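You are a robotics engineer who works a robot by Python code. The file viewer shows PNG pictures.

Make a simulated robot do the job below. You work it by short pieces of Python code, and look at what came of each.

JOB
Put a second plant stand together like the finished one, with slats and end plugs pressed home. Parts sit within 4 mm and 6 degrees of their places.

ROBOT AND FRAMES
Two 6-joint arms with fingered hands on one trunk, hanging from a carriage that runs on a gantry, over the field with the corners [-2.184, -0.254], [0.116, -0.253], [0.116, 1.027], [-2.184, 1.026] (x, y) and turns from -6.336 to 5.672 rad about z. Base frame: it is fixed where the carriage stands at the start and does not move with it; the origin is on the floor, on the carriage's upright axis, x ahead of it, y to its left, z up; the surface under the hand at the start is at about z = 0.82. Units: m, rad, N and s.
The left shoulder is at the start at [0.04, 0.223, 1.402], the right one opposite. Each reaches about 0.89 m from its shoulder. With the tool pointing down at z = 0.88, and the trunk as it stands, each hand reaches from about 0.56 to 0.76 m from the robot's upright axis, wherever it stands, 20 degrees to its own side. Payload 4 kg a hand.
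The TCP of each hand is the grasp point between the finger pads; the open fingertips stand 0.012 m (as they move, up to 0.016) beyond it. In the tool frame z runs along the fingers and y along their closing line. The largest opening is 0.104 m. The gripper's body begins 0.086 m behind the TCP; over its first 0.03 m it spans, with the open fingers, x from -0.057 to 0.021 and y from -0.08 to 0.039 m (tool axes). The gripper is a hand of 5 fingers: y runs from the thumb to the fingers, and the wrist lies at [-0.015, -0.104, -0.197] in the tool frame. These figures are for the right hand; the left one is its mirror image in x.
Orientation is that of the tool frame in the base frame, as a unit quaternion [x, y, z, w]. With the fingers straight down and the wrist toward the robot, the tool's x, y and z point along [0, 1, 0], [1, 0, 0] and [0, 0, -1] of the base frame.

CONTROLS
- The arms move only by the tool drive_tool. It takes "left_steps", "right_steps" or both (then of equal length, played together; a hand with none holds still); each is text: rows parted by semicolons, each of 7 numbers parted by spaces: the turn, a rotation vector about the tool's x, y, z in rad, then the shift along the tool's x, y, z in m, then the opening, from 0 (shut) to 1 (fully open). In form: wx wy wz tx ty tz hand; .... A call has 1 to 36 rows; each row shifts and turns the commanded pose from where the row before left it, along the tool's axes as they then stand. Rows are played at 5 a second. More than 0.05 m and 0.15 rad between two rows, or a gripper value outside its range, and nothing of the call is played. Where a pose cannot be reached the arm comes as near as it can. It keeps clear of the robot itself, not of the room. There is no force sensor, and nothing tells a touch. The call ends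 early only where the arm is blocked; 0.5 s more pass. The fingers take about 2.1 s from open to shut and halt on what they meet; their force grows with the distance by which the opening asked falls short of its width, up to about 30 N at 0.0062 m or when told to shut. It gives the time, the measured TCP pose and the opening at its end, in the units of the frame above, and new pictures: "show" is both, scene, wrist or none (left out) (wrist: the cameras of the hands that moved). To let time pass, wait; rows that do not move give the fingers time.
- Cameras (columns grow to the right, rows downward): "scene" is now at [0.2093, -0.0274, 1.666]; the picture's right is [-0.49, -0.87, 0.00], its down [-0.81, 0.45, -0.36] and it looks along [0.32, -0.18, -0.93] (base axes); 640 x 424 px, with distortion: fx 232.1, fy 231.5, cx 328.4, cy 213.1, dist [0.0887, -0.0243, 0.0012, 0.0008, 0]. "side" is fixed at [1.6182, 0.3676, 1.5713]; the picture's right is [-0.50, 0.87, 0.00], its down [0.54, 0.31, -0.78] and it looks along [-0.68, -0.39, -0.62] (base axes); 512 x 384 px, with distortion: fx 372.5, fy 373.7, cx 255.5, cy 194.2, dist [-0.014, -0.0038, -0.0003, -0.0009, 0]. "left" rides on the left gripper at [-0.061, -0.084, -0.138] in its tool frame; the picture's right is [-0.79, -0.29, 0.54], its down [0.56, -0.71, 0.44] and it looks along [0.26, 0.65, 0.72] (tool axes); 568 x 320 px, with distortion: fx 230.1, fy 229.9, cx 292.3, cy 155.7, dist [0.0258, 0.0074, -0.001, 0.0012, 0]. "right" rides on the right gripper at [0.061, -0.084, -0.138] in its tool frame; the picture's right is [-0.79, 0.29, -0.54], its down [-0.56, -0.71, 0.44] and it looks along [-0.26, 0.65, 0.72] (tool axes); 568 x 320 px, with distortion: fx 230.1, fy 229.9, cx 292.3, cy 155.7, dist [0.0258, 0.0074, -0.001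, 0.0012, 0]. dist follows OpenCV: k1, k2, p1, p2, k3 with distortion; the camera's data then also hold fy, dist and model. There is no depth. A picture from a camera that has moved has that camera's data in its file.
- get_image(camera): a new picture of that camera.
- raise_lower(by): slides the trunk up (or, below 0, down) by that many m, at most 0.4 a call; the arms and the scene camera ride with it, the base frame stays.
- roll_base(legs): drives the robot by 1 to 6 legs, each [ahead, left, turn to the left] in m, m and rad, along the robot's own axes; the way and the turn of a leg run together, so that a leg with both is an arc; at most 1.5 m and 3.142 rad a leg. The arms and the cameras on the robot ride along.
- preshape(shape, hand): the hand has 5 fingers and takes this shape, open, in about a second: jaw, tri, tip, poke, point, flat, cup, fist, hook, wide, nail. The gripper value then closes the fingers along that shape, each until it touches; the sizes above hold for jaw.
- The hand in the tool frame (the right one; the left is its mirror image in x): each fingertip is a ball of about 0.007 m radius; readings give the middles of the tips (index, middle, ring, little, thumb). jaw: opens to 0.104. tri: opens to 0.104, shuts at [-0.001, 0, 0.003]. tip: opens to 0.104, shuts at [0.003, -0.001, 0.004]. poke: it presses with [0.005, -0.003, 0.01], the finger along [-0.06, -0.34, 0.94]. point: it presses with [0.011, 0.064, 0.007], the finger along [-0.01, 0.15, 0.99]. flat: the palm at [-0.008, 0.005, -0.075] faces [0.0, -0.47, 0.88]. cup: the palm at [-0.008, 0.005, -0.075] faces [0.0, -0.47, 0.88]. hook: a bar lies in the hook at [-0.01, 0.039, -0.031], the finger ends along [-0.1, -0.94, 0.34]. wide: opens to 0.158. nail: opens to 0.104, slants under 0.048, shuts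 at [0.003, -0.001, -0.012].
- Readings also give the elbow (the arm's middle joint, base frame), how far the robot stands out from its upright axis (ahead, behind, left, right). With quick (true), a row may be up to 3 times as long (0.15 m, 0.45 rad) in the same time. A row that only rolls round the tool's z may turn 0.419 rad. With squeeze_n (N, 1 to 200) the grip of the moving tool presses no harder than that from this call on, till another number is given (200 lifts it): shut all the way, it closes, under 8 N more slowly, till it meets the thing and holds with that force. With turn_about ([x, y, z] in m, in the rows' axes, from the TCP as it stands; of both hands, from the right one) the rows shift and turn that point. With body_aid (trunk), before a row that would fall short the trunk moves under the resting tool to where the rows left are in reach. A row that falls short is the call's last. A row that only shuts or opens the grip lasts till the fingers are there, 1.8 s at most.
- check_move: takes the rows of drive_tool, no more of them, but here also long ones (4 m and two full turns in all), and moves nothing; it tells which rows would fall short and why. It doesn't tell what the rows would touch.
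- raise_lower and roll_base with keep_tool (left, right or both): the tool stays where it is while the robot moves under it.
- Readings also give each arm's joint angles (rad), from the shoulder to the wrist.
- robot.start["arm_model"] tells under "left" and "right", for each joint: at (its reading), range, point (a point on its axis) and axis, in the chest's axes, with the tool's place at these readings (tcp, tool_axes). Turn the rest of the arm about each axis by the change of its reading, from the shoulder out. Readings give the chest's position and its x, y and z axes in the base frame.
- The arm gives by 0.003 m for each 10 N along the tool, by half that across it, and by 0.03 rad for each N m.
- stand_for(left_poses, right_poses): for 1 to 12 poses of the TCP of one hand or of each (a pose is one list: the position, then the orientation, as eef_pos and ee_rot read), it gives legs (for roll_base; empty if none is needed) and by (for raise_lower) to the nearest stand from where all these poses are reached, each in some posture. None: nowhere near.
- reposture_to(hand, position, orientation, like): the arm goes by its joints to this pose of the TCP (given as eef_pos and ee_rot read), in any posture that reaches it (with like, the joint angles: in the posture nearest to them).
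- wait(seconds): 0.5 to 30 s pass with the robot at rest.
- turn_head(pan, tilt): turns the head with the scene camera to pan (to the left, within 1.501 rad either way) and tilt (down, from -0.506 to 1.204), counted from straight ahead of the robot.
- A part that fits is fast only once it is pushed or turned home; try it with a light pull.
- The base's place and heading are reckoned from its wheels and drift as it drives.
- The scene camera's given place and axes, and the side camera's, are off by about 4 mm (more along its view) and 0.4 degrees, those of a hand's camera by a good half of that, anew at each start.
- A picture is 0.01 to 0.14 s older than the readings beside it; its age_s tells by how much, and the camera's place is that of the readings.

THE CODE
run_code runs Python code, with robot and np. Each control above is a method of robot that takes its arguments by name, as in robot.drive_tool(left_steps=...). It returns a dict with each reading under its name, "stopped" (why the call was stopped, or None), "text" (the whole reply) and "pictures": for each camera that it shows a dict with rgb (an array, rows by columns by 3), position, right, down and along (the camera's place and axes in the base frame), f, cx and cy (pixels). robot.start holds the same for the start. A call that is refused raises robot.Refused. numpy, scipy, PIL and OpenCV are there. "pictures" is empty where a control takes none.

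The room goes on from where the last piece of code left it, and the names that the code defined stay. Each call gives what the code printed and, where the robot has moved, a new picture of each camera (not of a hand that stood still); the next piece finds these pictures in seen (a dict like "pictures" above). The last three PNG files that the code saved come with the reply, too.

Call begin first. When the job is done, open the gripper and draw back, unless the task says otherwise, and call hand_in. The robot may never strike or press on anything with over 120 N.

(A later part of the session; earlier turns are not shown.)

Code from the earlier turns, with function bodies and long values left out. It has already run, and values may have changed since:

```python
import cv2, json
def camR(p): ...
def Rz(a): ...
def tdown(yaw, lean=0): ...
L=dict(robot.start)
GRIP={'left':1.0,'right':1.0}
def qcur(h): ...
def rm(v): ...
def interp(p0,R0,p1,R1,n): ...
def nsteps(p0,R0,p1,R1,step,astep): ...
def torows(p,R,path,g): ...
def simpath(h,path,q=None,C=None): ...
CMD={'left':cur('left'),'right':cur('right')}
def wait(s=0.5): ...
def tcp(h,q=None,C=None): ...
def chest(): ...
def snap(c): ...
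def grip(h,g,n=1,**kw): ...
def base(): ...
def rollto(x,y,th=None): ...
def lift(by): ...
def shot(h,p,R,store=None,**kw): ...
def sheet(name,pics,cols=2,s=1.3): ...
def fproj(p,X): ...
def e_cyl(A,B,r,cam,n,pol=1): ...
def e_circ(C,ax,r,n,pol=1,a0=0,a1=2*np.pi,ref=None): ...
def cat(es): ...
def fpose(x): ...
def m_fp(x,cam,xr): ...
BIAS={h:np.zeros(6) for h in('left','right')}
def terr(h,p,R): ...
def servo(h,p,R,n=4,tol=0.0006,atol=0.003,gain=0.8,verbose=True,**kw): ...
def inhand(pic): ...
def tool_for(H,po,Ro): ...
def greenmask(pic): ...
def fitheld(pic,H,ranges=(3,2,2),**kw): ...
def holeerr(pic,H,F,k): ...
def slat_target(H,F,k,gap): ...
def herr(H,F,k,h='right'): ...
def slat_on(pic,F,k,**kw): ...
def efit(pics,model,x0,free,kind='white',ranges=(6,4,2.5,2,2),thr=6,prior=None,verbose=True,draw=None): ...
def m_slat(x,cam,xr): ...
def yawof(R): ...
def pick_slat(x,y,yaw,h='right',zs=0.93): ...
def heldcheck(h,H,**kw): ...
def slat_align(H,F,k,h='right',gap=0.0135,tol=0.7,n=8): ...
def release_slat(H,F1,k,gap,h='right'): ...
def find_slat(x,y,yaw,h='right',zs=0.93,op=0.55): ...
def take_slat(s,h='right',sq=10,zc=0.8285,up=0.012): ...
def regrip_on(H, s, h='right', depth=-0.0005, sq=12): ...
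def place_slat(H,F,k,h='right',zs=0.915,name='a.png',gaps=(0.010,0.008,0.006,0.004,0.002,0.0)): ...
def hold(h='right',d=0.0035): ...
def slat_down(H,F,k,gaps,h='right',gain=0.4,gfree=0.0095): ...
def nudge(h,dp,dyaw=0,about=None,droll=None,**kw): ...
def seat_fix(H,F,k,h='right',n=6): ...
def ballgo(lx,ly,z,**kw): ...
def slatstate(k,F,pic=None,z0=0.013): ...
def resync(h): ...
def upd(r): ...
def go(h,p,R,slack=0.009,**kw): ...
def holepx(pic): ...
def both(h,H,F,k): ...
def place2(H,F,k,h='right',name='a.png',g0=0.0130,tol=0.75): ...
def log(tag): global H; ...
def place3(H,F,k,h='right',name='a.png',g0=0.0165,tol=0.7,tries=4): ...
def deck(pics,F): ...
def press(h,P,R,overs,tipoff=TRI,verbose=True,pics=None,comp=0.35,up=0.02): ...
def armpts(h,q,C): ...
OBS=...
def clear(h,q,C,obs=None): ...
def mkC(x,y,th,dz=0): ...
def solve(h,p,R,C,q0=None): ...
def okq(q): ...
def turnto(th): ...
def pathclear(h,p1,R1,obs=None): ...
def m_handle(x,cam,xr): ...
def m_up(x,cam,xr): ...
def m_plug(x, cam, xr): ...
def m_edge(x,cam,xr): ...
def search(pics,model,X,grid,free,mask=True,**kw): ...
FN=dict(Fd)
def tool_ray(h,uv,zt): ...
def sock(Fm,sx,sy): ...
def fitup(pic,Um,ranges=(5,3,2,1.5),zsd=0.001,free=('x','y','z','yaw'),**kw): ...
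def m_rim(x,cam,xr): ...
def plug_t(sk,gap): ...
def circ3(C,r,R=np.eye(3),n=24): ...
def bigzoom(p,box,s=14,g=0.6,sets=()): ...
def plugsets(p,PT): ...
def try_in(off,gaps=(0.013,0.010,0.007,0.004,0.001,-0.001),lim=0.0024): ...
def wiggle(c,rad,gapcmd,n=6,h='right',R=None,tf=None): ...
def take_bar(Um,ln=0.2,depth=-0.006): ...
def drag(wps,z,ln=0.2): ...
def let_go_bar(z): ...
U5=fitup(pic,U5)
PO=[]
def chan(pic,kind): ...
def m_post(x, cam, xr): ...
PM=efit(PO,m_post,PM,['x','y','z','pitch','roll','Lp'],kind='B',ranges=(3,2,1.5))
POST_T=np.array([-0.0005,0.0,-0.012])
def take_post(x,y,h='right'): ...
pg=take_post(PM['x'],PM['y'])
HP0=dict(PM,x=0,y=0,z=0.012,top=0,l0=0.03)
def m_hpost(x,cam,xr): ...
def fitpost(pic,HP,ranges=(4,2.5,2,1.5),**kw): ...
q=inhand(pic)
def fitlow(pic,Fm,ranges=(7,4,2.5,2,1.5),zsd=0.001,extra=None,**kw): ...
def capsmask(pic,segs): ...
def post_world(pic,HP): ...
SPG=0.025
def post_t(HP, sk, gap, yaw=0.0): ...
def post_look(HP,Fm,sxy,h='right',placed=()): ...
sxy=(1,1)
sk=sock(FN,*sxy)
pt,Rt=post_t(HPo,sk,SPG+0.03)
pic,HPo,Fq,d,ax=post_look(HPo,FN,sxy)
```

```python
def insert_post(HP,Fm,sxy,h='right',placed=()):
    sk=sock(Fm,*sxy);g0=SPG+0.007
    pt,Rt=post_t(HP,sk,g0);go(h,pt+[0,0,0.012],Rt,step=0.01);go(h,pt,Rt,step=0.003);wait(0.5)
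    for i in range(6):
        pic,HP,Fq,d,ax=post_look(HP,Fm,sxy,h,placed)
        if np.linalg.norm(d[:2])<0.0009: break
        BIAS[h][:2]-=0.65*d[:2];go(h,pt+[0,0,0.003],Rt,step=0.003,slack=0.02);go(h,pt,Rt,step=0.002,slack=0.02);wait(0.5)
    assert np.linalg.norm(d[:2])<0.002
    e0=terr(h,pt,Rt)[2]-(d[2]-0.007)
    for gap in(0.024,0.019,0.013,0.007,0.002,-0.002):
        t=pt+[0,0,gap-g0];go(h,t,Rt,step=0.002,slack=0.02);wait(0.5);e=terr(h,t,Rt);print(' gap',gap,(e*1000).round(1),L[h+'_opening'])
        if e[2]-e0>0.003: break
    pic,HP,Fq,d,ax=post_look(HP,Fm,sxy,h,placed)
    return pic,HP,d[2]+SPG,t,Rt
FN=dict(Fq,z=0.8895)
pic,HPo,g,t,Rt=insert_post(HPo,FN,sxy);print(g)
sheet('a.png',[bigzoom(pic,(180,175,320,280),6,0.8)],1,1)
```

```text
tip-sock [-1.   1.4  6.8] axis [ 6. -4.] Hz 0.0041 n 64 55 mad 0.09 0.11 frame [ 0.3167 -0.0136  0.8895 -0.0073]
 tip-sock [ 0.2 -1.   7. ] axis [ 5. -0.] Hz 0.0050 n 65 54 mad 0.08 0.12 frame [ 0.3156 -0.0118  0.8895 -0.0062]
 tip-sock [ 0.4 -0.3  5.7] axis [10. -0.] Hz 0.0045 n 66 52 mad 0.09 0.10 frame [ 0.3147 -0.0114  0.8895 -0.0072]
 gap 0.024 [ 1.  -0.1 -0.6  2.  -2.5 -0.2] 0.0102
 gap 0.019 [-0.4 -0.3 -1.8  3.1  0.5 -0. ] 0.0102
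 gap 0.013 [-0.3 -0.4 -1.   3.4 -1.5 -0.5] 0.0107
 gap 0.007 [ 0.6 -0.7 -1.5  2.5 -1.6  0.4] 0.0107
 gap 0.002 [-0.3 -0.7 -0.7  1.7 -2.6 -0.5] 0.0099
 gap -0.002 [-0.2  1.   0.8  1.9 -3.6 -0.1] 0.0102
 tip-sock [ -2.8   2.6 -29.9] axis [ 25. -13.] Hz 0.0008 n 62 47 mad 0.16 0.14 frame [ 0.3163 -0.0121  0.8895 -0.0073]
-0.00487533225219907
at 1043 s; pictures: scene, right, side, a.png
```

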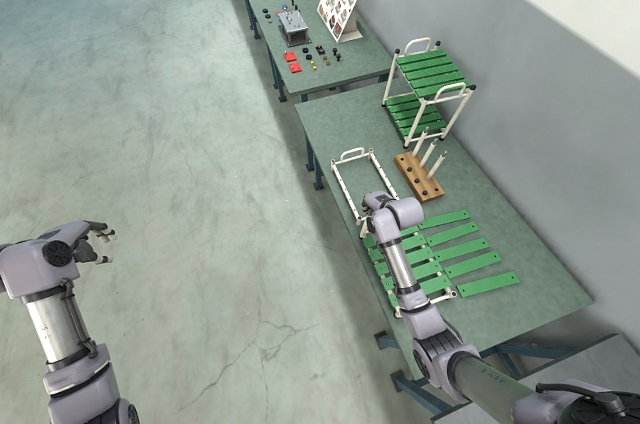

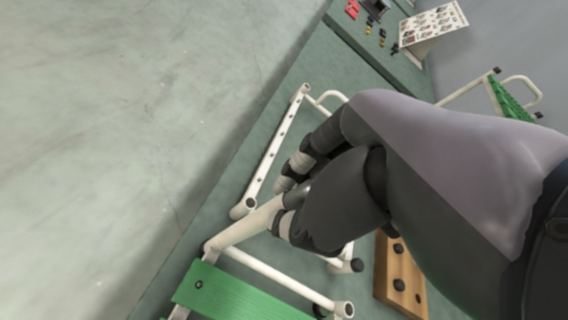

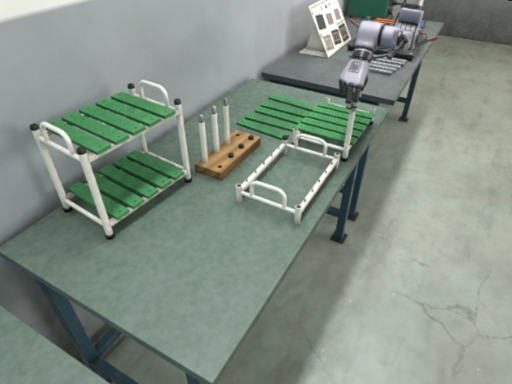

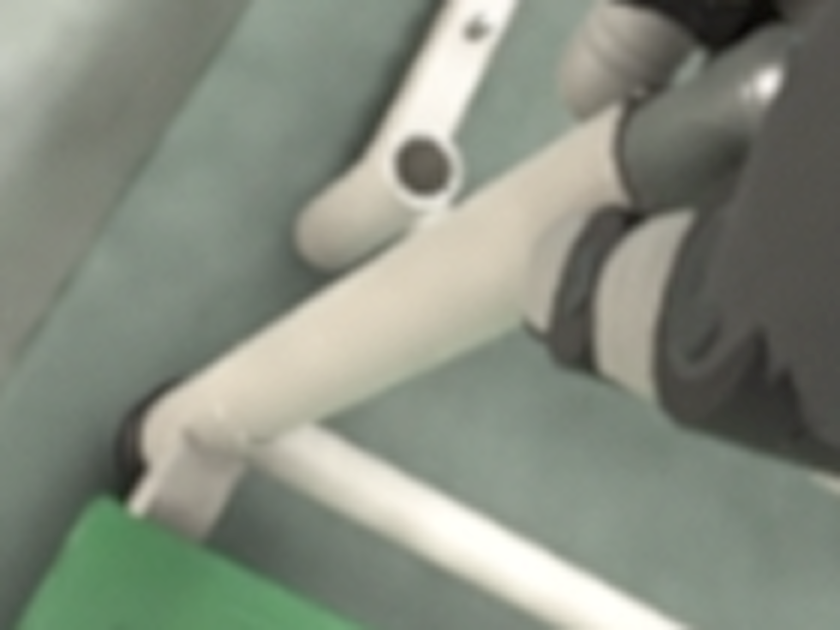

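```python
def release_post(t,Rt,h='right'):
    go(h,t+[0,0,0.003],Rt,step=0.003,slack=0.02);grip(h,0.36,2)
    go(h,t+[0,0,0.07],Rt,step=0.01,slack=0.02)
def m_spost(x,cam,xr):
    o,R=fpose(x);c=R.T@(cam-o);o2,R2=fpose(xr);cr=R2.T@(cam-o2);Z=np.array([0,0,1.]);rf=cr*[1,1,0]
    es=e_cyl(-Z*0.004,-Z*0.14,0.0096,c,24)+[e_circ(0*Z,Z,0.007,10,-1,-np.pi*.4,np.pi*.4,rf)]
    return [(X@R.T+o,T@R.T,O@R.T,p) for X,T,O,p in es]
def look_post(Fm,sxy,h='right'):
    sk=sock(Fm,*sxy);pic=shot(h,sk+[-0.03,-0.015,0.225],tdown(0))
    s=efit([pic],m_spost,dict(x=sk[0],y=sk[1],z=sk[2]+0.15,yaw=0,pitch=0,roll=0),['x','y','z','pitch','roll'],kind='B',ranges=(5,3,2,1.5),prior={'pitch':0.005,'roll':0.005})
    return pic,s
release_post(t,Rt)
pic,s=look_post(FN,sxy)
sheet('a.png',[bigzoom(pic,(170,130,320,260),6,0.8,sets=[(cat(m_spost(s,pic['position'],s))[0],(255,0,0))])],1,1)
top=np.array([s['x'],s['y'],1.064])
grip('right',0.0,2,squeeze_n=200)
press('right',top,tdown(0),[0.0,0.004,0.008,0.011],tipoff=np.array([0.0005,0,0.0095]),up=0.03)
```

```text
{'x': 0.4755, 'y': 0.0874, 'z': 1.0381, 'pitch': 0.0, 'roll': 0.0002} n 48 mad 0.09
 over 0 pos [ 2.1 -0.4  3.6 -1.5 -2.8 -0.8] tips z [0.0034, 0.0034, -0.0596, -0.0658, 0.0026]
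 over 4 pos [ 0.1 -1.5  3.1  0.4 -5.7 -0.9] tips z [0.0034, 0.0034, -0.0581, -0.0653, 0.0021]
 over 8 pos [-0.5 -1.4  3.  -2.3 -9.8 -0.9] tips z [0.0034, 0.0034, -0.0581, -0.0653, 0.0017]
 over 11 pos [ -0.3  -1.2   2.6  -0.2 -13.8  -2. ] tips z [0.0037, 0.0034, -0.0581, -0.0653, 0.0017]
at 1062 s; pictures: scene, right, side, a.png
```

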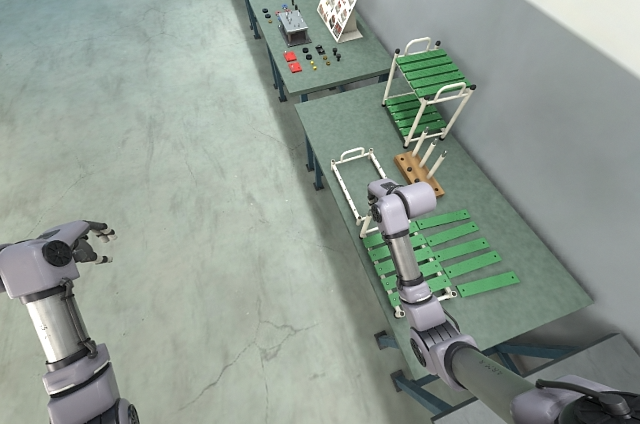

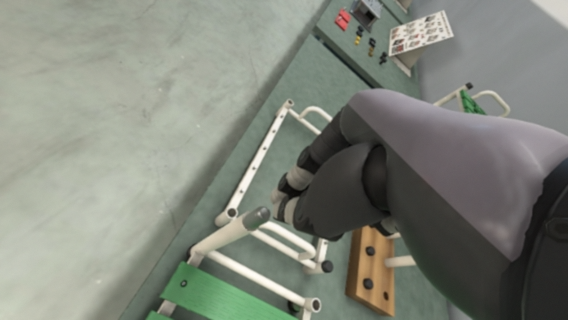

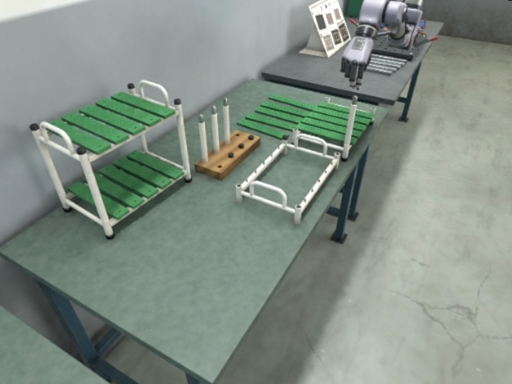

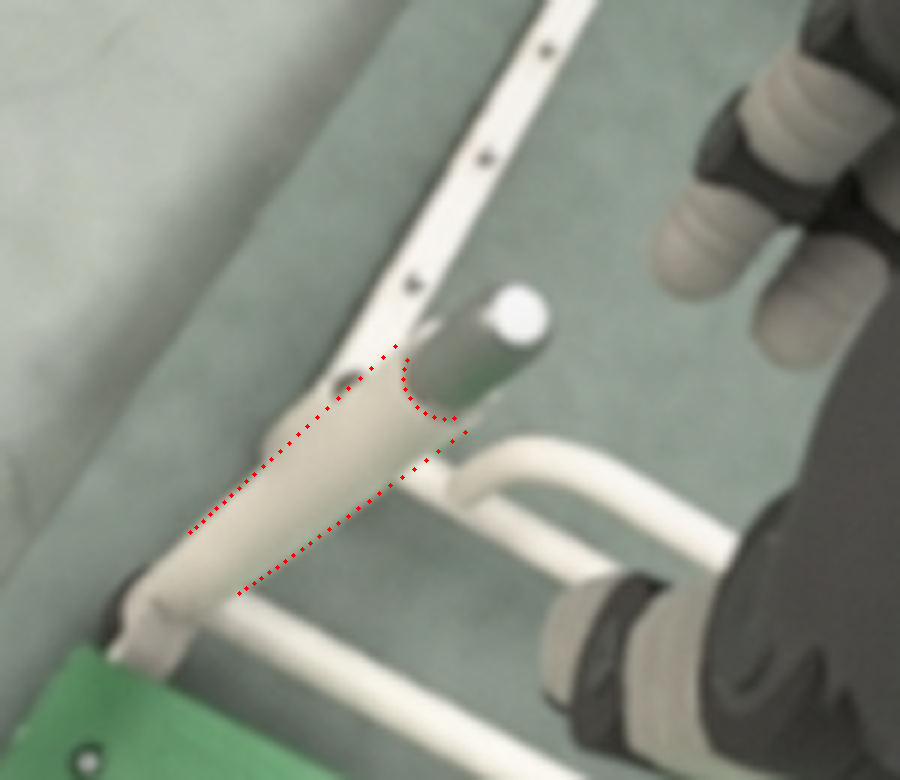

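```python
PLACED=[(1,1)]
def do_post(xh,sxy):
    global FN
    h='right'
    p=tcp(h)[0];go(h,[p[0],p[1],1.125],tdown(0),step=0.02)
    b=base();go(h,[b[0]+0.46,b[1]-0.285,1.125],tdown(0),step=0.03)
    rollto(min(0.11,xh-0.54),-0.03);resync('right');resync('left')
    pg=take_post(xh,-0.315)
    HP=fitpost(snap(h),dict(HPo,z=0.007,pitch=0,roll=0),ranges=(7,4,2,1.5));assert HP['_mad']<0.4 and HP['z']>0.001
    go(h,[pg[0],pg[1],1.11],tdown(0),step=0.015)
    b=base();go(h,[b[0]+0.50,b[1]-0.285,1.11],tdown(0),step=0.02)
    sk=sock(FN,*sxy);bx=sk[0]-0.50;by=sk[1]+0.285-0.02
    rollto(bx if sxy[0]>0 else bx+0.05,base()[1]);rollto(bx,by);resync('right');resync('left')
    pt,Rt=post_t(HP,sk,SPG+0.03);go(h,pt+[0,-0.02,0],Rt,step=0.015);wait(0.5)
    pic,HP,Fq,d,ax=post_look(HP,FN,sxy,placed=PLACED)
    assert Fq['_n']>30 and Fq['_mad']<0.4 and abs(Fq['yaw']-FN['yaw'])<0.02
    FN=dict(Fq,z=0.8895)
    pic,HP,g,t,Rt=insert_post(HP,FN,sxy,placed=PLACED)
    globals().update(LT=t,LR=Rt)
    sheet('a.png',[bigzoom(pic,(180,175,320,280),5,0.8)],1,1)
    sk=sock(FN,*sxy);zs=tcp(h)[0][2]+HP['z'];print('shoulder z',zs)
    assert zs<1.0435,'post not in'
    release_post(t,Rt)
    pic,s=look_post(FN,sxy);assert s['z']<1.042 and np.hypot(s['x']-sk[0],s['y']-sk[1])<0.005
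    grip(h,0.0,2,squeeze_n=200)
    press(h,np.array([s['x'],s['y'],1.067]),tdown(0),[0.003,0.008,0.013],tipoff=np.array([0.0005,0,0.0095]),up=0.03)
    PLACED.append(sxy)
do_post(0.632,(1,-1))
```

```text
base [ 0.0912 -0.0506 -0.0044] [0.0898, -0.0498, -0.002]
{'x': 0.6308, 'y': -0.3139, 'pitch': -0.0121, 'roll': -0.0066} n 65 mad 0.10
at post [0.4 1.  0.9 1.1 0.  4.2]
0.0119 [[0.006, 0.0106, 0.0031], [-0.0095, 0.0108, 0.004], [-0.0264, -0.0073, -0.0613], [-0.0418, -0.0097, -0.0662], [-0.0004, -0.0158, 0.0031]]
lifted [-0.8 -0.6  0.8  0.3  3.   4.2]
{'x': -0.0006, 'y': -0.0018, 'z': 0.0042, 'pitch': -0.0073, 'roll': 0.0117} n 69 mad 0.07
base [-0.027  -0.0487 -0.0067] [-0.0323, -0.0498, -0.009]
base [-0.0239  0.1578 -0.0066] [-0.0271, 0.1546, -0.01]
 tip-sock [  2.8 -23.1  29.8] axis [-4. 15.] Hz 0.0035 n 66 64 mad 0.06 0.08 frame [ 0.3147 -0.0117  0.889  -0.0076]
 tip-sock [ 0.9 -2.2  7. ] axis [3. 5.] Hz 0.0036 n 65 37 mad 0.08 0.07 frame [ 0.3137 -0.011   0.8893 -0.0081]
 tip-sock [  0.6 -21.2   5.7] axis [2. 4.] Hz 0.0035 n 66 39 mad 0.08 0.05 frame [ 0.3141  0.0094  0.8894 -0.0085]
 tip-sock [-0.8 12.2  5.6] axis [5. 6.] Hz 0.0028 n 66 43 mad 0.11 0.07 frame [ 0.3147 -0.0116  0.8895 -0.0066]
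 tip-sock [ 0.  89.3  6.4] axis [5. 7.] Hz 0.0031 n 61 24 mad 0.12 0.05 frame [ 0.3137 -0.0964  0.8894 -0.0059]
Traceback (most recent call last):
  File "code92", line 29, in <module>
    do_post(0.632,(1,-1))
    ~~~~~~~^^^^^^^^^^^^^^
  File "code92", line 19, in do_post
    pic,HP,g,t,Rt=insert_post(HP,FN,sxy,placed=PLACED)
                  ~~~~~~~~~~~^^^^^^^^^^^^^^^^^^^^^^^^^
  File "code90", line 8, in insert_post
    BIAS[h][:2]-=0.65*d[:2];go(h,pt+[0,0,0.003],Rt,step=0.003,slack=0.02);go(h,pt,Rt,step=0.002,slack=0.02);wait(0.5)
                            ~~^^^^^^^^^^^^^^^^^^^^^^^^^^^^^^^^^^^^^^^^^^^
  File "code49", line 19, in go
    raise RuntimeError('off target %s q=%s | %s'%((e*1000).round(1),qcur(h),r['text'][-300:]))
RuntimeError: off target [ -0.9 -51.7   1.1  -5.5   2.1   2.4] q=[ 0.094  0.18   1.911  0.162 -1.367  0.052] | , -1.745]
trunk travel left (down, up): [-0.675, 0.125]
robot x, y, heading: [-0.0271, 0.1551, -0.01]
stands out: [0.656, 0.094, 0.487, 0.38]
chest position: [-0.0238, 0.1582, 1.5017]
chest axes: [[1.0, -0.0066, -0.0001], [0.0066, 1.0, -0.0001], [0.0001, 0.0001, 1.0]]
head pan, tilt: [-0.353, 1.101]
at 1107 s; pictures: scene, right, left, side
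```

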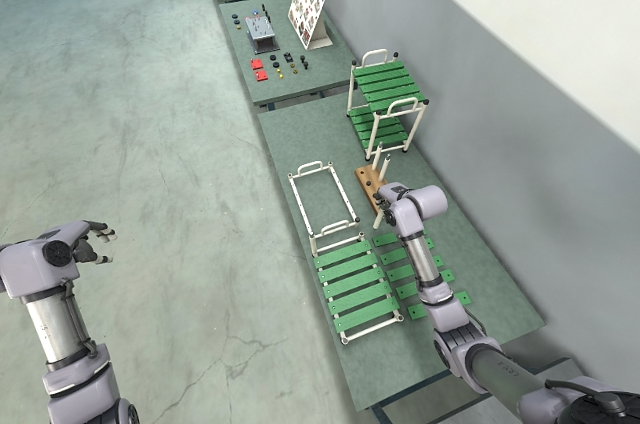

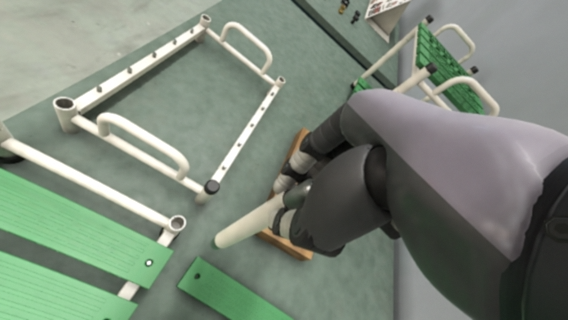

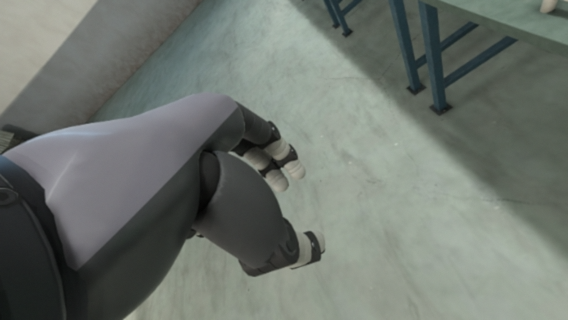

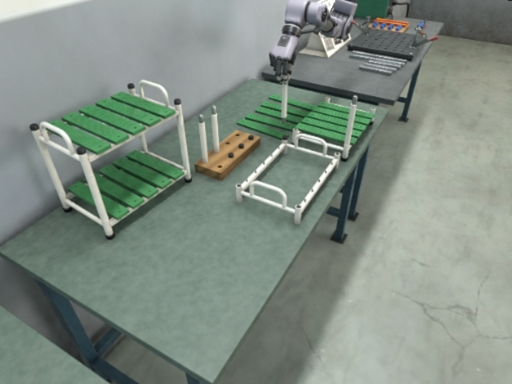

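```python
def fitlow(pic,Fm,ranges=(7,4,2.5,2,1.5),zsd=0.001,extra=None,xysd=0.01,**kw):
    m=greenmask(pic)
    if extra is not None: m=m|extra
    return efit([dict(pic,mask=m)],m_fp,dict(Fm,covered=(-2,-1,0,1,2)),['x','y','z','yaw'],ranges=ranges,prior={'z':zsd,'x':xysd,'y':xysd,'yaw':xysd*3},**kw)
def post_look(HP,Fm,sxy,h='right',placed=(),xysd=0.0007,ranges=(2.5,2,1.5)):
    assert L[h+'_opening']>0.007,'post lost'
    pic=snap(h);HP=fitpost(pic,HP,verbose=False);top,ax=post_world(pic,HP)
    mk=capsmask(pic,[(top,top-ax*(HP['Lp']+SPG-0.004),0.009)]+[(sock(Fm,*s),sock(Fm,*s)+[0,0,0.175],0.011) for s in placed])
    Fq=fitlow(pic,Fm,extra=mk,verbose=False,ranges=ranges,xysd=xysd);sk=sock(Fq,*sxy)
    tip=top-ax*(HP['Lp']+SPG);print(' tip-sock',((tip-sk)*1000).round(1),'axis',(ax[:2]*1000).round(0),'Hz %.4f'%HP['z'],'n',HP['_n'],Fq['_n'],'mad %.2f %.2f'%(HP['_mad'],Fq['_mad']),'frame',np.round([Fq['x'],Fq['y'],Fq['z'],Fq['yaw']],4))
    return pic,HP,Fq,tip-sk,ax
SPG=0.028
def insert_post(HP,Fm,sxy,h='right',placed=()):
    sk=sock(Fm,*sxy);g0=SPG+0.006
    pt,Rt=post_t(HP,sk,g0);go(h,pt+[0,0,0.012],Rt,step=0.01);go(h,pt,Rt,step=0.003);wait(0.5)
    for i in range(6):
        pic,HP,Fq,d,ax=post_look(HP,Fm,sxy,h,placed)
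        assert np.linalg.norm(d[:2])<0.008,'too far off'
        if np.linalg.norm(d[:2])<0.001: break
        BIAS[h][:2]-=0.65*d[:2];go(h,pt+[0,0,0.003],Rt,step=0.003,slack=0.02);go(h,pt,Rt,step=0.002,slack=0.02);wait(0.5)
    assert np.linalg.norm(d[:2])<0.002
    e0=terr(h,pt,Rt)[2]-(d[2]-0.006)
    for gap in(0.026,0.020,0.013,0.006,0.001,-0.003):
        t=pt+[0,0,gap-g0];go(h,t,Rt,step=0.002,slack=0.02);wait(0.5);e=terr(h,t,Rt);print(' gap',gap,(e*1000).round(1),L[h+'_opening'])
        if e[2]-e0>0.003: break
    return snap(h),HP,gap,t,Rt
def put_post(HP,sxy,h='right'):
    global FN
    sk=sock(FN,*sxy)
    pt,Rt=post_t(HP,sk,SPG+0.025);go(h,pt+[0,-0.025,0],Rt,step=0.015);wait(0.5)
    pic,HP,Fq,d,ax=post_look(HP,FN,sxy,placed=PLACED,xysd=0.01,ranges=(7,4,2,1.5))
    assert Fq['_n']>30 and Fq['_mad']<0.4 and abs(Fq['yaw']-FN['yaw'])<0.02 and np.hypot(Fq['x']-FN['x'],Fq['y']-FN['y'])<0.008
    FN=dict(Fq,z=0.8895)
    pic,HP,g,t,Rt=insert_post(HP,FN,sxy,placed=PLACED)
    globals().update(LT=t,LR=Rt)
    sheet('a.png',[bigzoom(pic,(180,175,320,280),5,0.8)],1,1)
    sk=sock(FN,*sxy);zs=tcp(h)[0][2]+HP['z'];print('shoulder z',zs)
    assert zs<1.0435,'post not in'
    release_post(t,Rt)
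    pic,s=look_post(FN,sxy);assert s['z']<1.043 and np.hypot(s['x']-sk[0],s['y']-sk[1])<0.005
    grip(h,0.0,2,squeeze_n=200)
    press(h,np.array([s['x'],s['y'],1.067]),tdown(0),[0.003,0.008,0.013],tipoff=np.array([0.0005,0,0.0095]),up=0.03)
    PLACED.append(sxy)
resync('right');HP=fitpost(snap('right'),dict(HPo,z=0.003));p=tcp('right')[0];go('right',p+[0,0,0.02],tcp('right')[1])
put_post(HP,(1,-1))
```

```text
{'x': -0.0005, 'y': -0.0013, 'z': 0.004, 'pitch': 0.0045, 'roll': -0.007} n 69 mad 0.07
 tip-sock [  1.3 -24.6  25.1] axis [ 2. -3.] Hz 0.0037 n 68 66 mad 0.06 0.10 frame [ 0.3145 -0.0114  0.8893 -0.0053]
 tip-sock [0.5 1.7 5.6] axis [ 4. -1.] Hz 0.0038 n 67 44 mad 0.12 0.05 frame [ 0.3145 -0.0121  0.8891 -0.0073]
 tip-sock [-0.2  0.7  5.3] axis [ 6. -3.] Hz 0.0039 n 68 41 mad 0.12 0.08 frame [ 0.3135 -0.0118  0.8892 -0.0074]
 gap 0.026 [ 1.3  0.9 -0.7  4.4  1.8  2.6] 0.0104
 gap 0.02 [ 1.3 -0.1 -0.7  2.5  0.8  2.2] 0.0104
 gap 0.013 [ 0.4 -1.3 -0.1  2.5  0.8  1.2] 0.0104
 gap 0.006 [-0.3 -0.6 -1.   2.5  3.8  2.4] 0.0104
 gap 0.001 [ 0.1  0.5 -1.2  2.7  2.8  1.2] 0.0104
 gap -0.003 [ 0.7 -1.6  1.   0.5 -0.2  2. ] 0.0105
shoulder z 1.0376645364418433
{'x': 0.5237, 'y': -0.1274, 'z': 0.9428, 'pitch': -0.0022, 'roll': 0.0062} n 52 mad 0.24
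Traceback (most recent call last):
  File "code93", line 46, in <module>
    put_post(HP,(1,-1))
    ~~~~~~~~^^^^^^^^^^^
  File "code93", line 41, in put_post
    pic,s=look_post(FN,sxy);assert s['z']<1.043 and np.hypot(s['x']-sk[0],s['y']-sk[1])<0.005
                                   ^^^^^^^^^^^^^^^^^^^^^^^^^^^^^^^^^^^^^^^^^^^^^^^^^^^^^^^^^^
AssertionError
at 1129 s; pictures: scene, right, side, a.png
```

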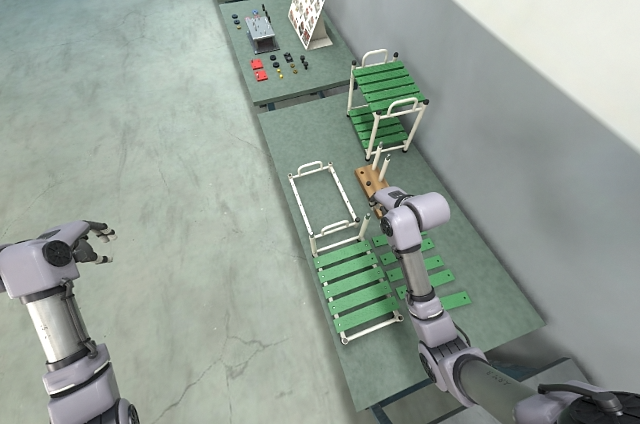

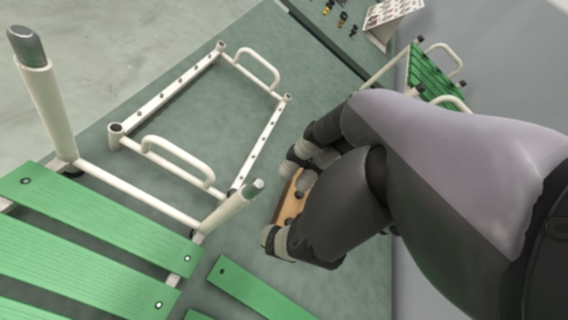

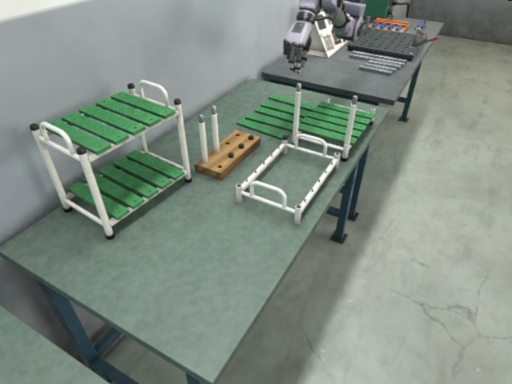

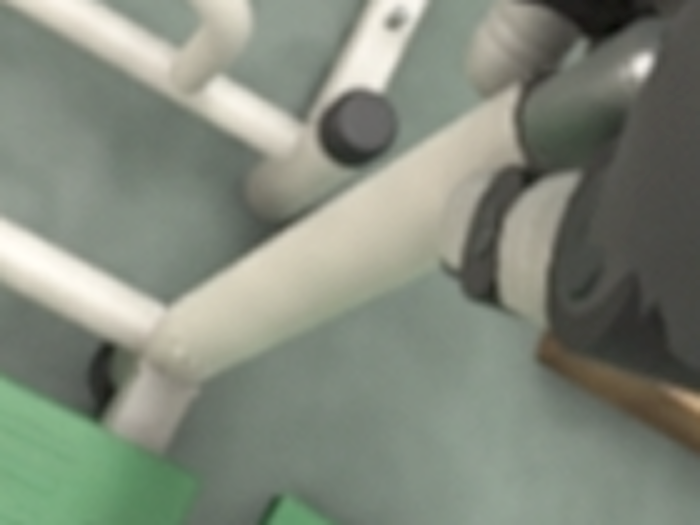

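```python
def look_post(Fm,sxy,h='right'):
    sk=sock(Fm,*sxy);pic=shot(h,sk+[-0.03,-0.015,0.225],tdown(0))
    s=efit([pic],m_spost,dict(x=sk[0],y=sk[1],z=1.0385,yaw=0,pitch=0,roll=0),['x','y','z','pitch','roll'],kind='B',ranges=(4,3,2,1.5),prior={'pitch':0.004,'roll':0.004,'z':0.0008,'x':0.003,'y':0.003})
    return pic,s
pic,s=look_post(FN,(1,-1));sk=sock(FN,1,-1);assert np.hypot(s['x']-sk[0],s['y']-sk[1])<0.004
grip('right',0.0,2,squeeze_n=200)
press('right',np.array([s['x'],s['y'],1.067]),tdown(0),[0.003,0.008,0.013],tipoff=np.array([0.0005,0,0.0095]),up=0.03)
PLACED.append((1,-1))
def do_post(xh,sxy):
    h='right'
    p=tcp(h)[0];go(h,[p[0],p[1],1.125],tdown(0),step=0.02)
    b=base();go(h,[b[0]+0.48,b[1]-0.285,1.125],tdown(0),step=0.03)
    rollto(base()[0],-0.03);rollto(min(0.11,xh-0.54),-0.03);resync('right');resync('left')
    pg=take_post(xh,-0.315)
    HP=fitpost(snap(h),dict(HPo,z=0.005,pitch=0,roll=0),ranges=(7,4,2,1.5));assert HP['_mad']<0.4 and HP['z']>0.001
    go(h,[pg[0],pg[1],1.11],tdown(0),step=0.015)
    b=base();go(h,[b[0]+0.50,b[1]-0.285,1.11],tdown(0),step=0.02)
    sk=sock(FN,*sxy);bx=sk[0]-0.50;by=sk[1]+0.285-0.025
    rollto(bx+0.1,base()[1]);rollto(bx+0.1,by);rollto(bx,by);resync('right');resync('left')
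    put_post(HP,sxy)
PM['z']=1.0065
do_post(0.701,(-1,1))
```

```text
{'x': 0.4731, 'y': -0.112, 'z': 1.0386, 'pitch': 0.0003, 'roll': 0.0002} n 40 mad 0.07
 over 3 pos [-0.2  0.1  0.5 11.  -5.   1.3] tips z [0.0051, 0.0025, -0.0642, -0.069, 0.0005]
 over 8 pos [ -1.2  -0.6   0.7   6.3 -10.    0.7] tips z [0.005, 0.0025, -0.0647, -0.0707, 0.0009]
 over 13 pos [ -1.    0.    1.1   5.8 -16.   -1.3] tips z [0.0046, 0.0025, -0.0626, -0.068, 0.0005]
base [-0.0244 -0.0321 -0.0066] [-0.024, -0.0344, -0.003]
base [ 0.1088 -0.0308 -0.0036] [0.1114, -0.0294, -0.009]
{'x': 0.7021, 'y': -0.3147, 'pitch': -0.0023, 'roll': -0.0015} n 64 mad 0.14
at post [-0.7 -1.4 -0.6 -5.9 -2.   0.5]
0.0123 [[0.0075, 0.0143, 0.004], [-0.01, 0.0106, 0.0028], [-0.0252, -0.0073, -0.0601], [-0.0429, -0.0102, -0.0659], [0.0001, -0.0125, 0.0019]]
lifted [-0.6 -0.8 -1.1 -6.5 -2.   0.3]
{'x': 0.0021, 'y': 0.0027, 'z': 0.0111, 'pitch': 0.0257, 'roll': -0.0065} n 68 mad 0.07
base [-0.2459 -0.03   -0.0065] [-0.2438, -0.0298, -0.009]
base [-0.2447  0.3468 -0.0023] [-0.2438, 0.3458, -0.0]
base [-0.3435  0.3507 -0.0023] [-0.3408, 0.3513, -0.003]
 tip-sock [  2.8 -22.9  26.2] axis [-5. -5.] Hz 0.0117 n 68 80 mad 0.11 0.18 frame [ 0.3135 -0.01    0.8892 -0.0052]
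 tip-sock [ 1.6 -0.8  5.2] axis [-8.  4.] Hz 0.0120 n 65 49 mad 0.09 0.18 frame [ 0.3145 -0.0101  0.892  -0.0057]
 tip-sock [ 1.6 -1.   6.7] axis [-13.  11.] Hz 0.0127 n 64 49 mad 0.11 0.16 frame [ 0.3143 -0.0098  0.8907 -0.0054]
 tip-sock [0.4 2.5 7.4] axis [-5. -3.] Hz 0.0122 n 64 49 mad 0.11 0.17 frame [ 0.3139 -0.0097  0.8892 -0.0061]
 tip-sock [2.5 2.4 3.9] axis [-10. -20.] Hz 0.0103 n 64 51 mad 0.10 0.17 frame [ 0.314  -0.01    0.8911 -0.0057]
 tip-sock [1.2 0.5 3.9] axis [-20. -15.] Hz 0.0111 n 62 45 mad 0.10 0.17 frame [ 0.3139 -0.0099  0.8916 -0.0056]
 tip-sock [-0.5  0.4  5. ] axis [-20. -18.] Hz 0.0108 n 65 46 mad 0.12 0.14 frame [ 0.3148 -0.0102  0.8911 -0.0067]
 gap 0.026 [-2.3 -2.4  1.3 -2.2 -4.2  1.8] 0.0107
 gap 0.02 [-3.  -1.8  0.3 -2.2 -3.2  1.4] 0.0107
 gap 0.013 [-1.2 -1.5 -0.3 -3.3 -2.2  1.2] 0.0107
 gap 0.006 [-2.8 -1.5  1.3 -2.5 -4.2  1.9] 0.0107
 gap 0.001 [-2.3 -3.1  2.  -2.6 -4.2  1.8] 0.0108
 gap -0.003 [-0.5 -2.6  4.  -2.5 -7.2  1.5] 0.0106
shoulder z 1.0395987961178699
{'x': 0.1535, 'y': 0.092, 'z': 1.0389, 'pitch': 0.0018, 'roll': 0.0001} n 54 mad 0.12
 over 3 pos [-0.3 -1.3  0.6 -4.8 -4.6  2.3] tips z [0.0048, 0.0027, -0.061, -0.0663, 0.0018]
 over 8 pos [  0.   -1.2   0.8  -4.7 -12.6   1.3] tips z [0.0055, 0.0027, -0.0589, -0.0649, 0.0018]
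 over 13 pos [ -0.2  -2.1   0.1  -0.7 -13.6  -0.4] tips z [0.0055, 0.0032, -0.0589, -0.0649, 0.0019]
at 1214 s; pictures: scene, right, left, side, a.png
```

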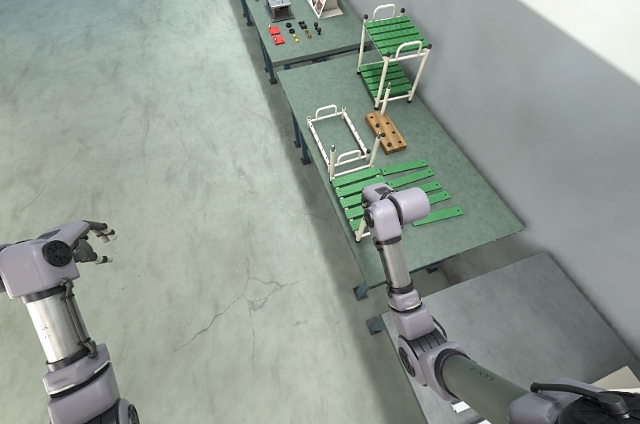

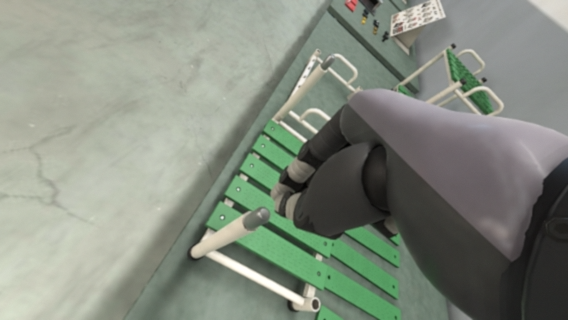

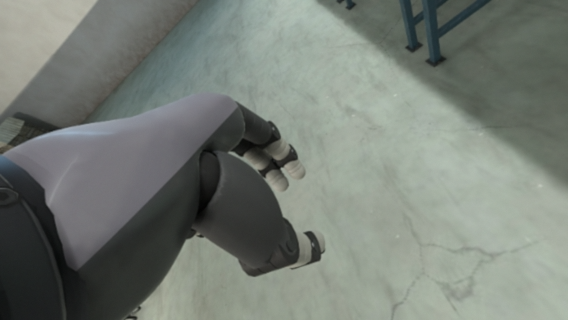

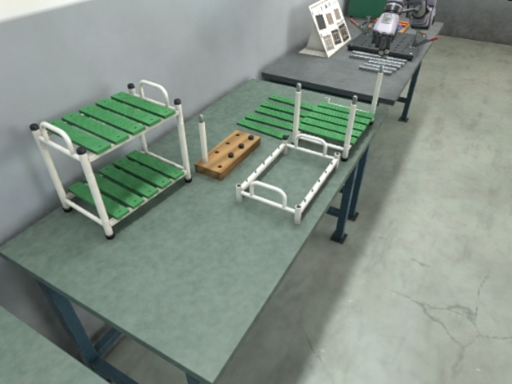

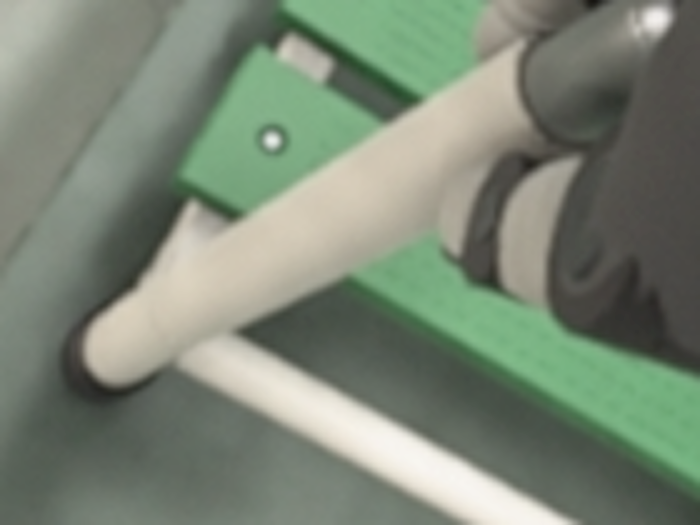

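```python
do_post(0.772,(-1,-1))
```

```text
base [-0.3442 -0.0372 -0.0024] [-0.3457, -0.035, -0.003]
base [ 0.1137 -0.0294 -0.0024] [0.1153, -0.0308, 0.0]
{'x': 0.7743, 'y': -0.3146, 'pitch': 0.0052, 'roll': 0.0013} n 66 mad 0.12
at post [ 0.7  0.7 -0.1  4.2 -0.3  0.9]
0.012 [[0.0064, 0.01, 0.004], [-0.0104, 0.0043, 0.0035], [-0.0259, -0.0084, -0.0575], [-0.0419, -0.0102, -0.0648], [-0.0007, -0.018, 0.0013]]
lifted [ 1.4  0.2  0.6  2.7 -1.2  0.9]
{'x': -0.0017, 'y': 0.0027, 'z': 0.0074, 'pitch': 0.0227, 'roll': -0.0063} n 69 mad 0.10
base [-0.2503 -0.0282 -0.0096] [-0.2508, -0.0292, -0.01]
base [-0.2472  0.1497 -0.0113] [-0.2501, 0.1501, -0.005]
base [-0.3441  0.15   -0.0094] [-0.3459, 0.1531, -0.008]
 tip-sock [  0.8 -23.8  27.4] axis [-5.  4.] Hz 0.0080 n 67 84 mad 0.09 0.10 frame [ 0.3137 -0.0121  0.888  -0.0074]
 tip-sock [ 1.9 -0.5  6.5] axis [-2.  4.] Hz 0.0071 n 66 59 mad 0.09 0.08 frame [ 0.3139 -0.012   0.8877 -0.0076]
 tip-sock [ 0.7 -0.7  6.4] axis [-3.  5.] Hz 0.0076 n 66 52 mad 0.08 0.10 frame [ 0.3142 -0.0119  0.8885 -0.0075]
 gap 0.026 [ 0.5  1.9 -0.   0.6  1.4  2.4] 0.0082
 gap 0.02 [ 1.4  0.6  0.9 -0.4  1.4  1.4] 0.0082
 gap 0.013 [ 1.2  0.7  1.4 -0.5 -0.6  1.4] 0.0082
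 gap 0.006 [0.2 0.9 0.9 0.3 1.4 2.2] 0.0082
 gap 0.001 [ 0.9  1.6  0.6 -0.6  2.4  1.3] 0.0082
 gap -0.003 [1.3 1.  1.3 0.2 1.4 2.4] 0.0083
shoulder z 1.0373417948292984
{'x': 0.1541, 'y': -0.1102, 'z': 1.039, 'pitch': 0.0008, 'roll': 0.0017} n 49 mad 0.12
 over 3 pos [ 0.6  0.6  1.4  1.9 -2.7  1.8] tips z [0.0038, 0.0019, -0.0635, -0.0688, 0.0012]
 over 8 pos [ 0.4  0.3  1.   3.8 -5.8  0.8] tips z [0.0038, 0.0024, -0.0651, -0.0695, 0.0012]
 over 13 pos [ 0.5  2.1  0.  -0.7 -9.6 -0. ] tips z [0.0038, 0.0024, -0.0651, -0.0695, 0.0012]
at 1283 s; pictures: scene, right, left, side, a.png
```

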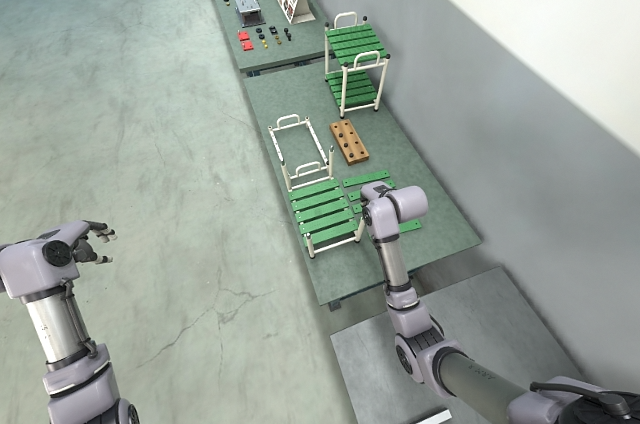

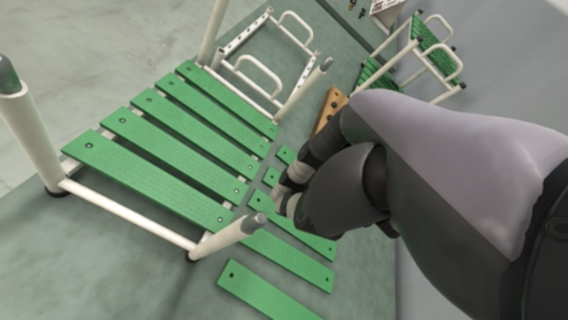

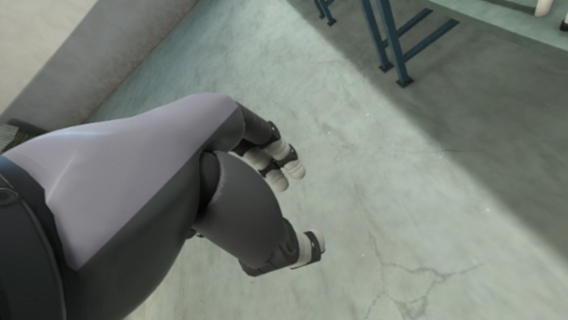

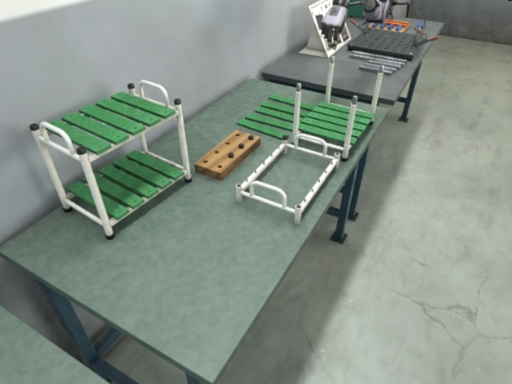

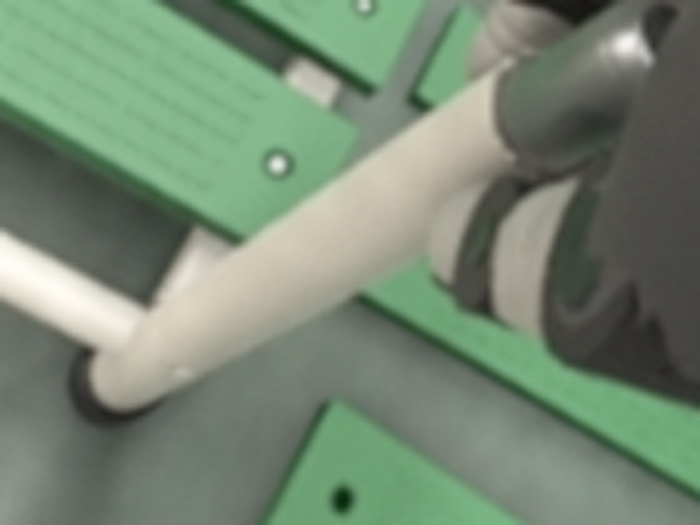

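```python
def go2(T,step=0.02,astep=0.08,slack=0.009,**kw):
    cm={h:(np.array(T[h][0])+BIAS[h][:3],rm(BIAS[h][3:])@T[h][1]) for h in T}
    n=max(nsteps(*CMD[h],*cm[h],step,astep) for h in T);rows={}
    for h in T:
        path=interp(*CMD[h],*cm[h],n);s=simpath(h,path)
        if not all(o for q,o in s): raise RuntimeError('IK '+h)
        rows[h]=torows(*CMD[h],path,GRIP[h])
    for i in range(0,n,36):
        r=upd(robot.drive_tool(**{h+'_steps':';'.join(rows[h][i:i+36]) for h in T},show='none',**kw))
        if r.get('stopped') or any('out of reach' in k for k in r):
            for h in T: resync(h)
            raise RuntimeError('two-hand move fell short')
    for h in T: CMD[h]=cm[h]
    wait(0.5)
    E={h:terr(h,np.array(T[h][0]),T[h][1]) for h in T}
    if max(np.linalg.norm(e[:3]) for e in E.values())>slack: raise RuntimeError('off target %s'%E)
    return E
def grip2(g,n=2,**kw):
    for h in GRIP: GRIP[h]=g
    s=';'.join(['0 0 0 0 0 0 %.4f'%g]*n);return upd(robot.drive_tool(left_steps=s,right_steps=s,**kw))
def pe(E): print({h:(e*1000).round(1).tolist() for h,e in E.items()})
OBS.pop('posts');OBS['holder']=((0.67,-0.285,0.84),(0.145,0.06,0.03),0)
for s_ in((1,1),(1,-1),(-1,1),(-1,-1)):
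    c=sock(FN,*s_);OBS['post%d%d'%s_]=((c[0],c[1],0.97),(0.01,0.01,0.098),0)
OB2={k:v for k,v in OBS.items() if k!='up'}
SG={'left':1,'right':-1}
def railpose(Um,h,up=0.0,ln=0.1):
    o,R=fpose(Um);Rt=R@tdown(-SG[h]*np.pi/2,ln)
    return o+R@[0,SG[h]*0.1,-0.0255+up]-Rt@[SG[h]*0.001,-0.001,0.0005],Rt
Q2={'right':np.array([0.6,-0.1,1.2,0.5,-1.6,-1.3]),'left':np.array([0.6,-0.1,1.2,0.5,-1.6,1.3])}
for cz in(-0.05,-0.07):
  C=mkC(0.112,-0.015,0,cz)
  for up in(0,0.05,0.11):
    for h in SG:
        q,ok=solve(h,*railpose(U5,h,up),C,Q2[h]);print(cz,up,h,ok,q.round(2),clear(h,q,C,OB2))
print(qcur('left'),qcur('right'))
```

```text
-0.05 0 left True [ 0.72 -0.1   0.84  0.67 -1.52 -1.52] (0.008, 'post11')
-0.05 0 right True [ 0.73 -0.06  0.83  0.7  -1.54 -1.55] (0.026, 'post1-1')
-0.05 0.05 left True [ 0.69 -0.11  1.06  0.67 -1.67 -1.41] (0.008, 'post11')
-0.05 0.05 right True [ 0.7  -0.07  1.05  0.7  -1.68 -1.43] (0.026, 'post1-1')
-0.05 0.11 left True [ 0.7  -0.11  1.23  0.68 -1.81 -1.29] (0.017, 'post11')
-0.05 0.11 right True [ 0.71 -0.07  1.23  0.71 -1.82 -1.3 ] (0.033, 'post1-1')
-0.07 0 left True [ 0.7  -0.1   0.94  0.67 -1.58 -1.47] (0.005, 'post11')
-0.07 0 right True [ 0.71 -0.07  0.93  0.69 -1.6  -1.5 ] (0.022, 'post1-1')
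-0.07 0.05 left True [ 0.69 -0.11  1.13  0.67 -1.71 -1.37] (0.004, 'post11')
-0.07 0.05 right True [ 0.69 -0.07  1.12  0.7  -1.73 -1.38] (0.022, 'post1-1')
-0.07 0.11 left True [ 0.71 -0.12  1.28  0.69 -1.85 -1.25] (0.01, 'post11')
-0.07 0.11 right True [ 0.72 -0.08  1.27  0.72 -1.86 -1.26] (0.027, 'post1-1')
[ 0.469  0.452  1.642  0.449 -1.459  0.031] [ 0.152 -0.061  1.986 -0.051 -1.492 -0.035]
at 1283 s; pictures: none, as the robot has not moved
```

```python
def railpose(Um,h,up=0.0,ln=0.25):
    o,R=fpose(Um);Rt=R@tdown(-SG[h]*np.pi/2,ln)
    return o+R@[0,SG[h]*0.1,-0.0255+up]-Rt@[SG[h]*0.001,-0.001,-0.001],Rt
C=mkC(0.112,-0.008,0,-0.05)
for up in(0,0.11):
    for h in SG:
        q,ok=solve(h,*railpose(U5,h,up),C,Q2[h]);print(up,h,ok,q.round(2),clear(h,q,C,OB2))
p=tcp('right')[0];go('right',[p[0],p[1],1.15],tdown(0),step=0.02);grip('right',0.36)
lift(0.05);rollto(-0.33,-0.008);turnto(0.0);resync('right');resync('left')
upd(robot.preshape(shape='tri',hand='left'));grip('left',0.36)
b=base();T={h:(np.array([b[0]+0.57,b[1]+SG[h]*0.2,1.16]),tdown(-SG[h]*0.8,0.25)) for h in SG}
pe(go2(T,step=0.03,astep=0.1))
T={h:(np.array([b[0]+0.57,b[1]+SG[h]*0.11,1.15]),tdown(-SG[h]*np.pi/2,0.25)) for h in SG}
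pe(go2(T,step=0.03,astep=0.1));print(qcur('left'),qcur('right'))
upd(robot.turn_head(pan=0,tilt=1.0))
```

```text
0 left True [ 0.75 -0.05  0.75  0.86 -1.49 -1.6 ] (0.035, 'post11')
0 right True [ 0.77  0.    0.71  0.9  -1.52 -1.65] (0.048, 'holder')
0.11 left True [ 0.68 -0.06  1.21  0.87 -1.75 -1.3 ] (0.038, 'post11')
0.11 right True [ 0.69  0.01  1.2   0.93 -1.78 -1.32] (0.054, 'post1-1')
chest [-0.3446, 0.1509, 1.5518]
base [-0.3283 -0.0049 -0.0071] [-0.3282, -0.002, -0.01]
base [-0.3283 -0.0048  0.0011]
{'left': [1.1, -1.0, -1.1, 4.2, 3.5, 3.4], 'right': [-3.8, -0.2, -1.0, 1.0, -0.4, -6.3]}
{'left': [2.1, 1.4, 0.8, 0.6, 1.4, -2.1], 'right': [-2.4, 1.1, -1.2, 0.4, -1.6, -3.2]}
[ 0.639  0.     1.257  0.922 -1.775 -1.314] [ 0.616 -0.003  1.29   0.92  -1.773 -1.304]
at 1300 s; pictures: scene, right, left, side
```

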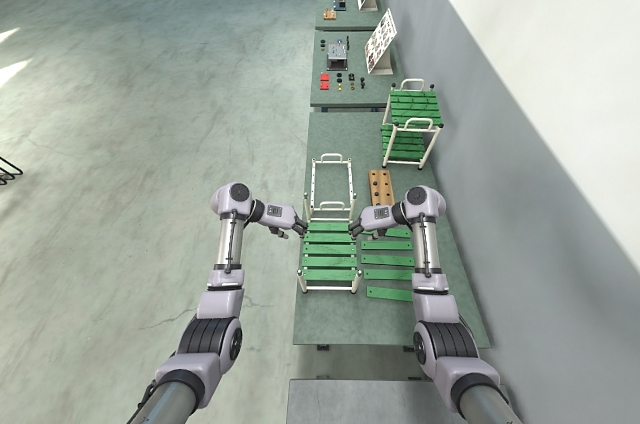

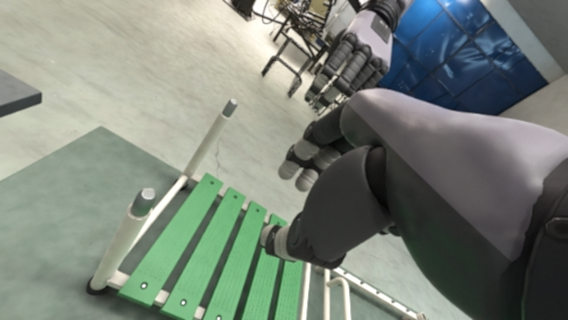

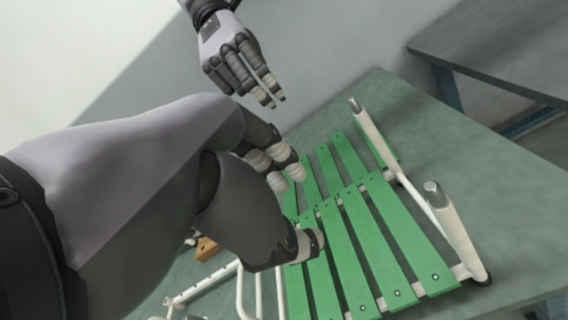

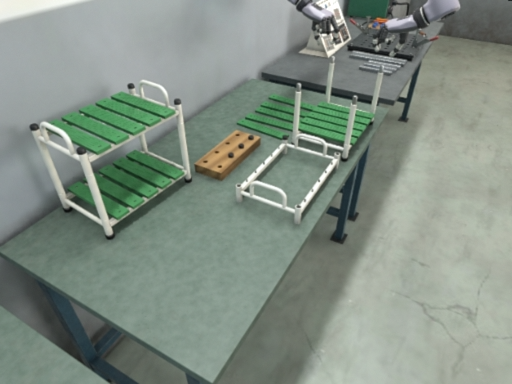

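```python
PRE={h:snap(h) for h in SG}
rollto(0.112,-0.008);resync('right');resync('left')
b=base();T={h:(np.array([0.69,U5['y']+SG[h]*0.102,1.15]),tdown(-SG[h]*np.pi/2,0.25)) for h in SG};pe(go2(T))
lift(-0.12);print([clear(h,qcur(h),chest(),OB2) for h in SG])
lift(-0.08);resync('right');resync('left');print([clear(h,qcur(h),chest(),OB2) for h in SG])
T={h:railpose(U5,h,0.055) for h in SG};pe(go2(T,step=0.01))
W={h:snap(h) for h in SG}
UH={h:fitup(W[h],dict(U5,z=0.88),ranges=(8,5,3,2,1.5),zsd=0.003,draw='ab'[i]+'.png') for i,h in enumerate(SG)}
```

```text
base [ 0.108  -0.0018  0.0228] [0.1099, -0.0008, 0.025]
{'left': [1.3, 1.9, 0.1, 1.4, 2.3, 1.7], 'right': [1.1, -0.4, 0.3, -1.8, -1.3, -1.3]}
chest [0.1095, -0.0025, 1.4339]
[(0.088, 'post11'), (0.08, 'ref')]
chest [0.1092, -0.0028, 1.3523]
[(0.039, 'post11'), (0.055, 'post1-1')]
{'left': [-1.0, 0.2, 0.9, 0.4, -6.3, -3.4], 'right': [1.1, 1.9, 1.4, 0.7, -1.3, 4.0]}
{'x': 0.698, 'y': -0.0234, 'z': 0.8826, 'yaw': -0.0034} n 238 mad 0.49
{'x': 0.6985, 'y': -0.0222, 'z': 0.8817, 'yaw': 0.0037} n 234 mad 0.36
at 1310 s; pictures: scene, right, left, side, a.png, b.png
```

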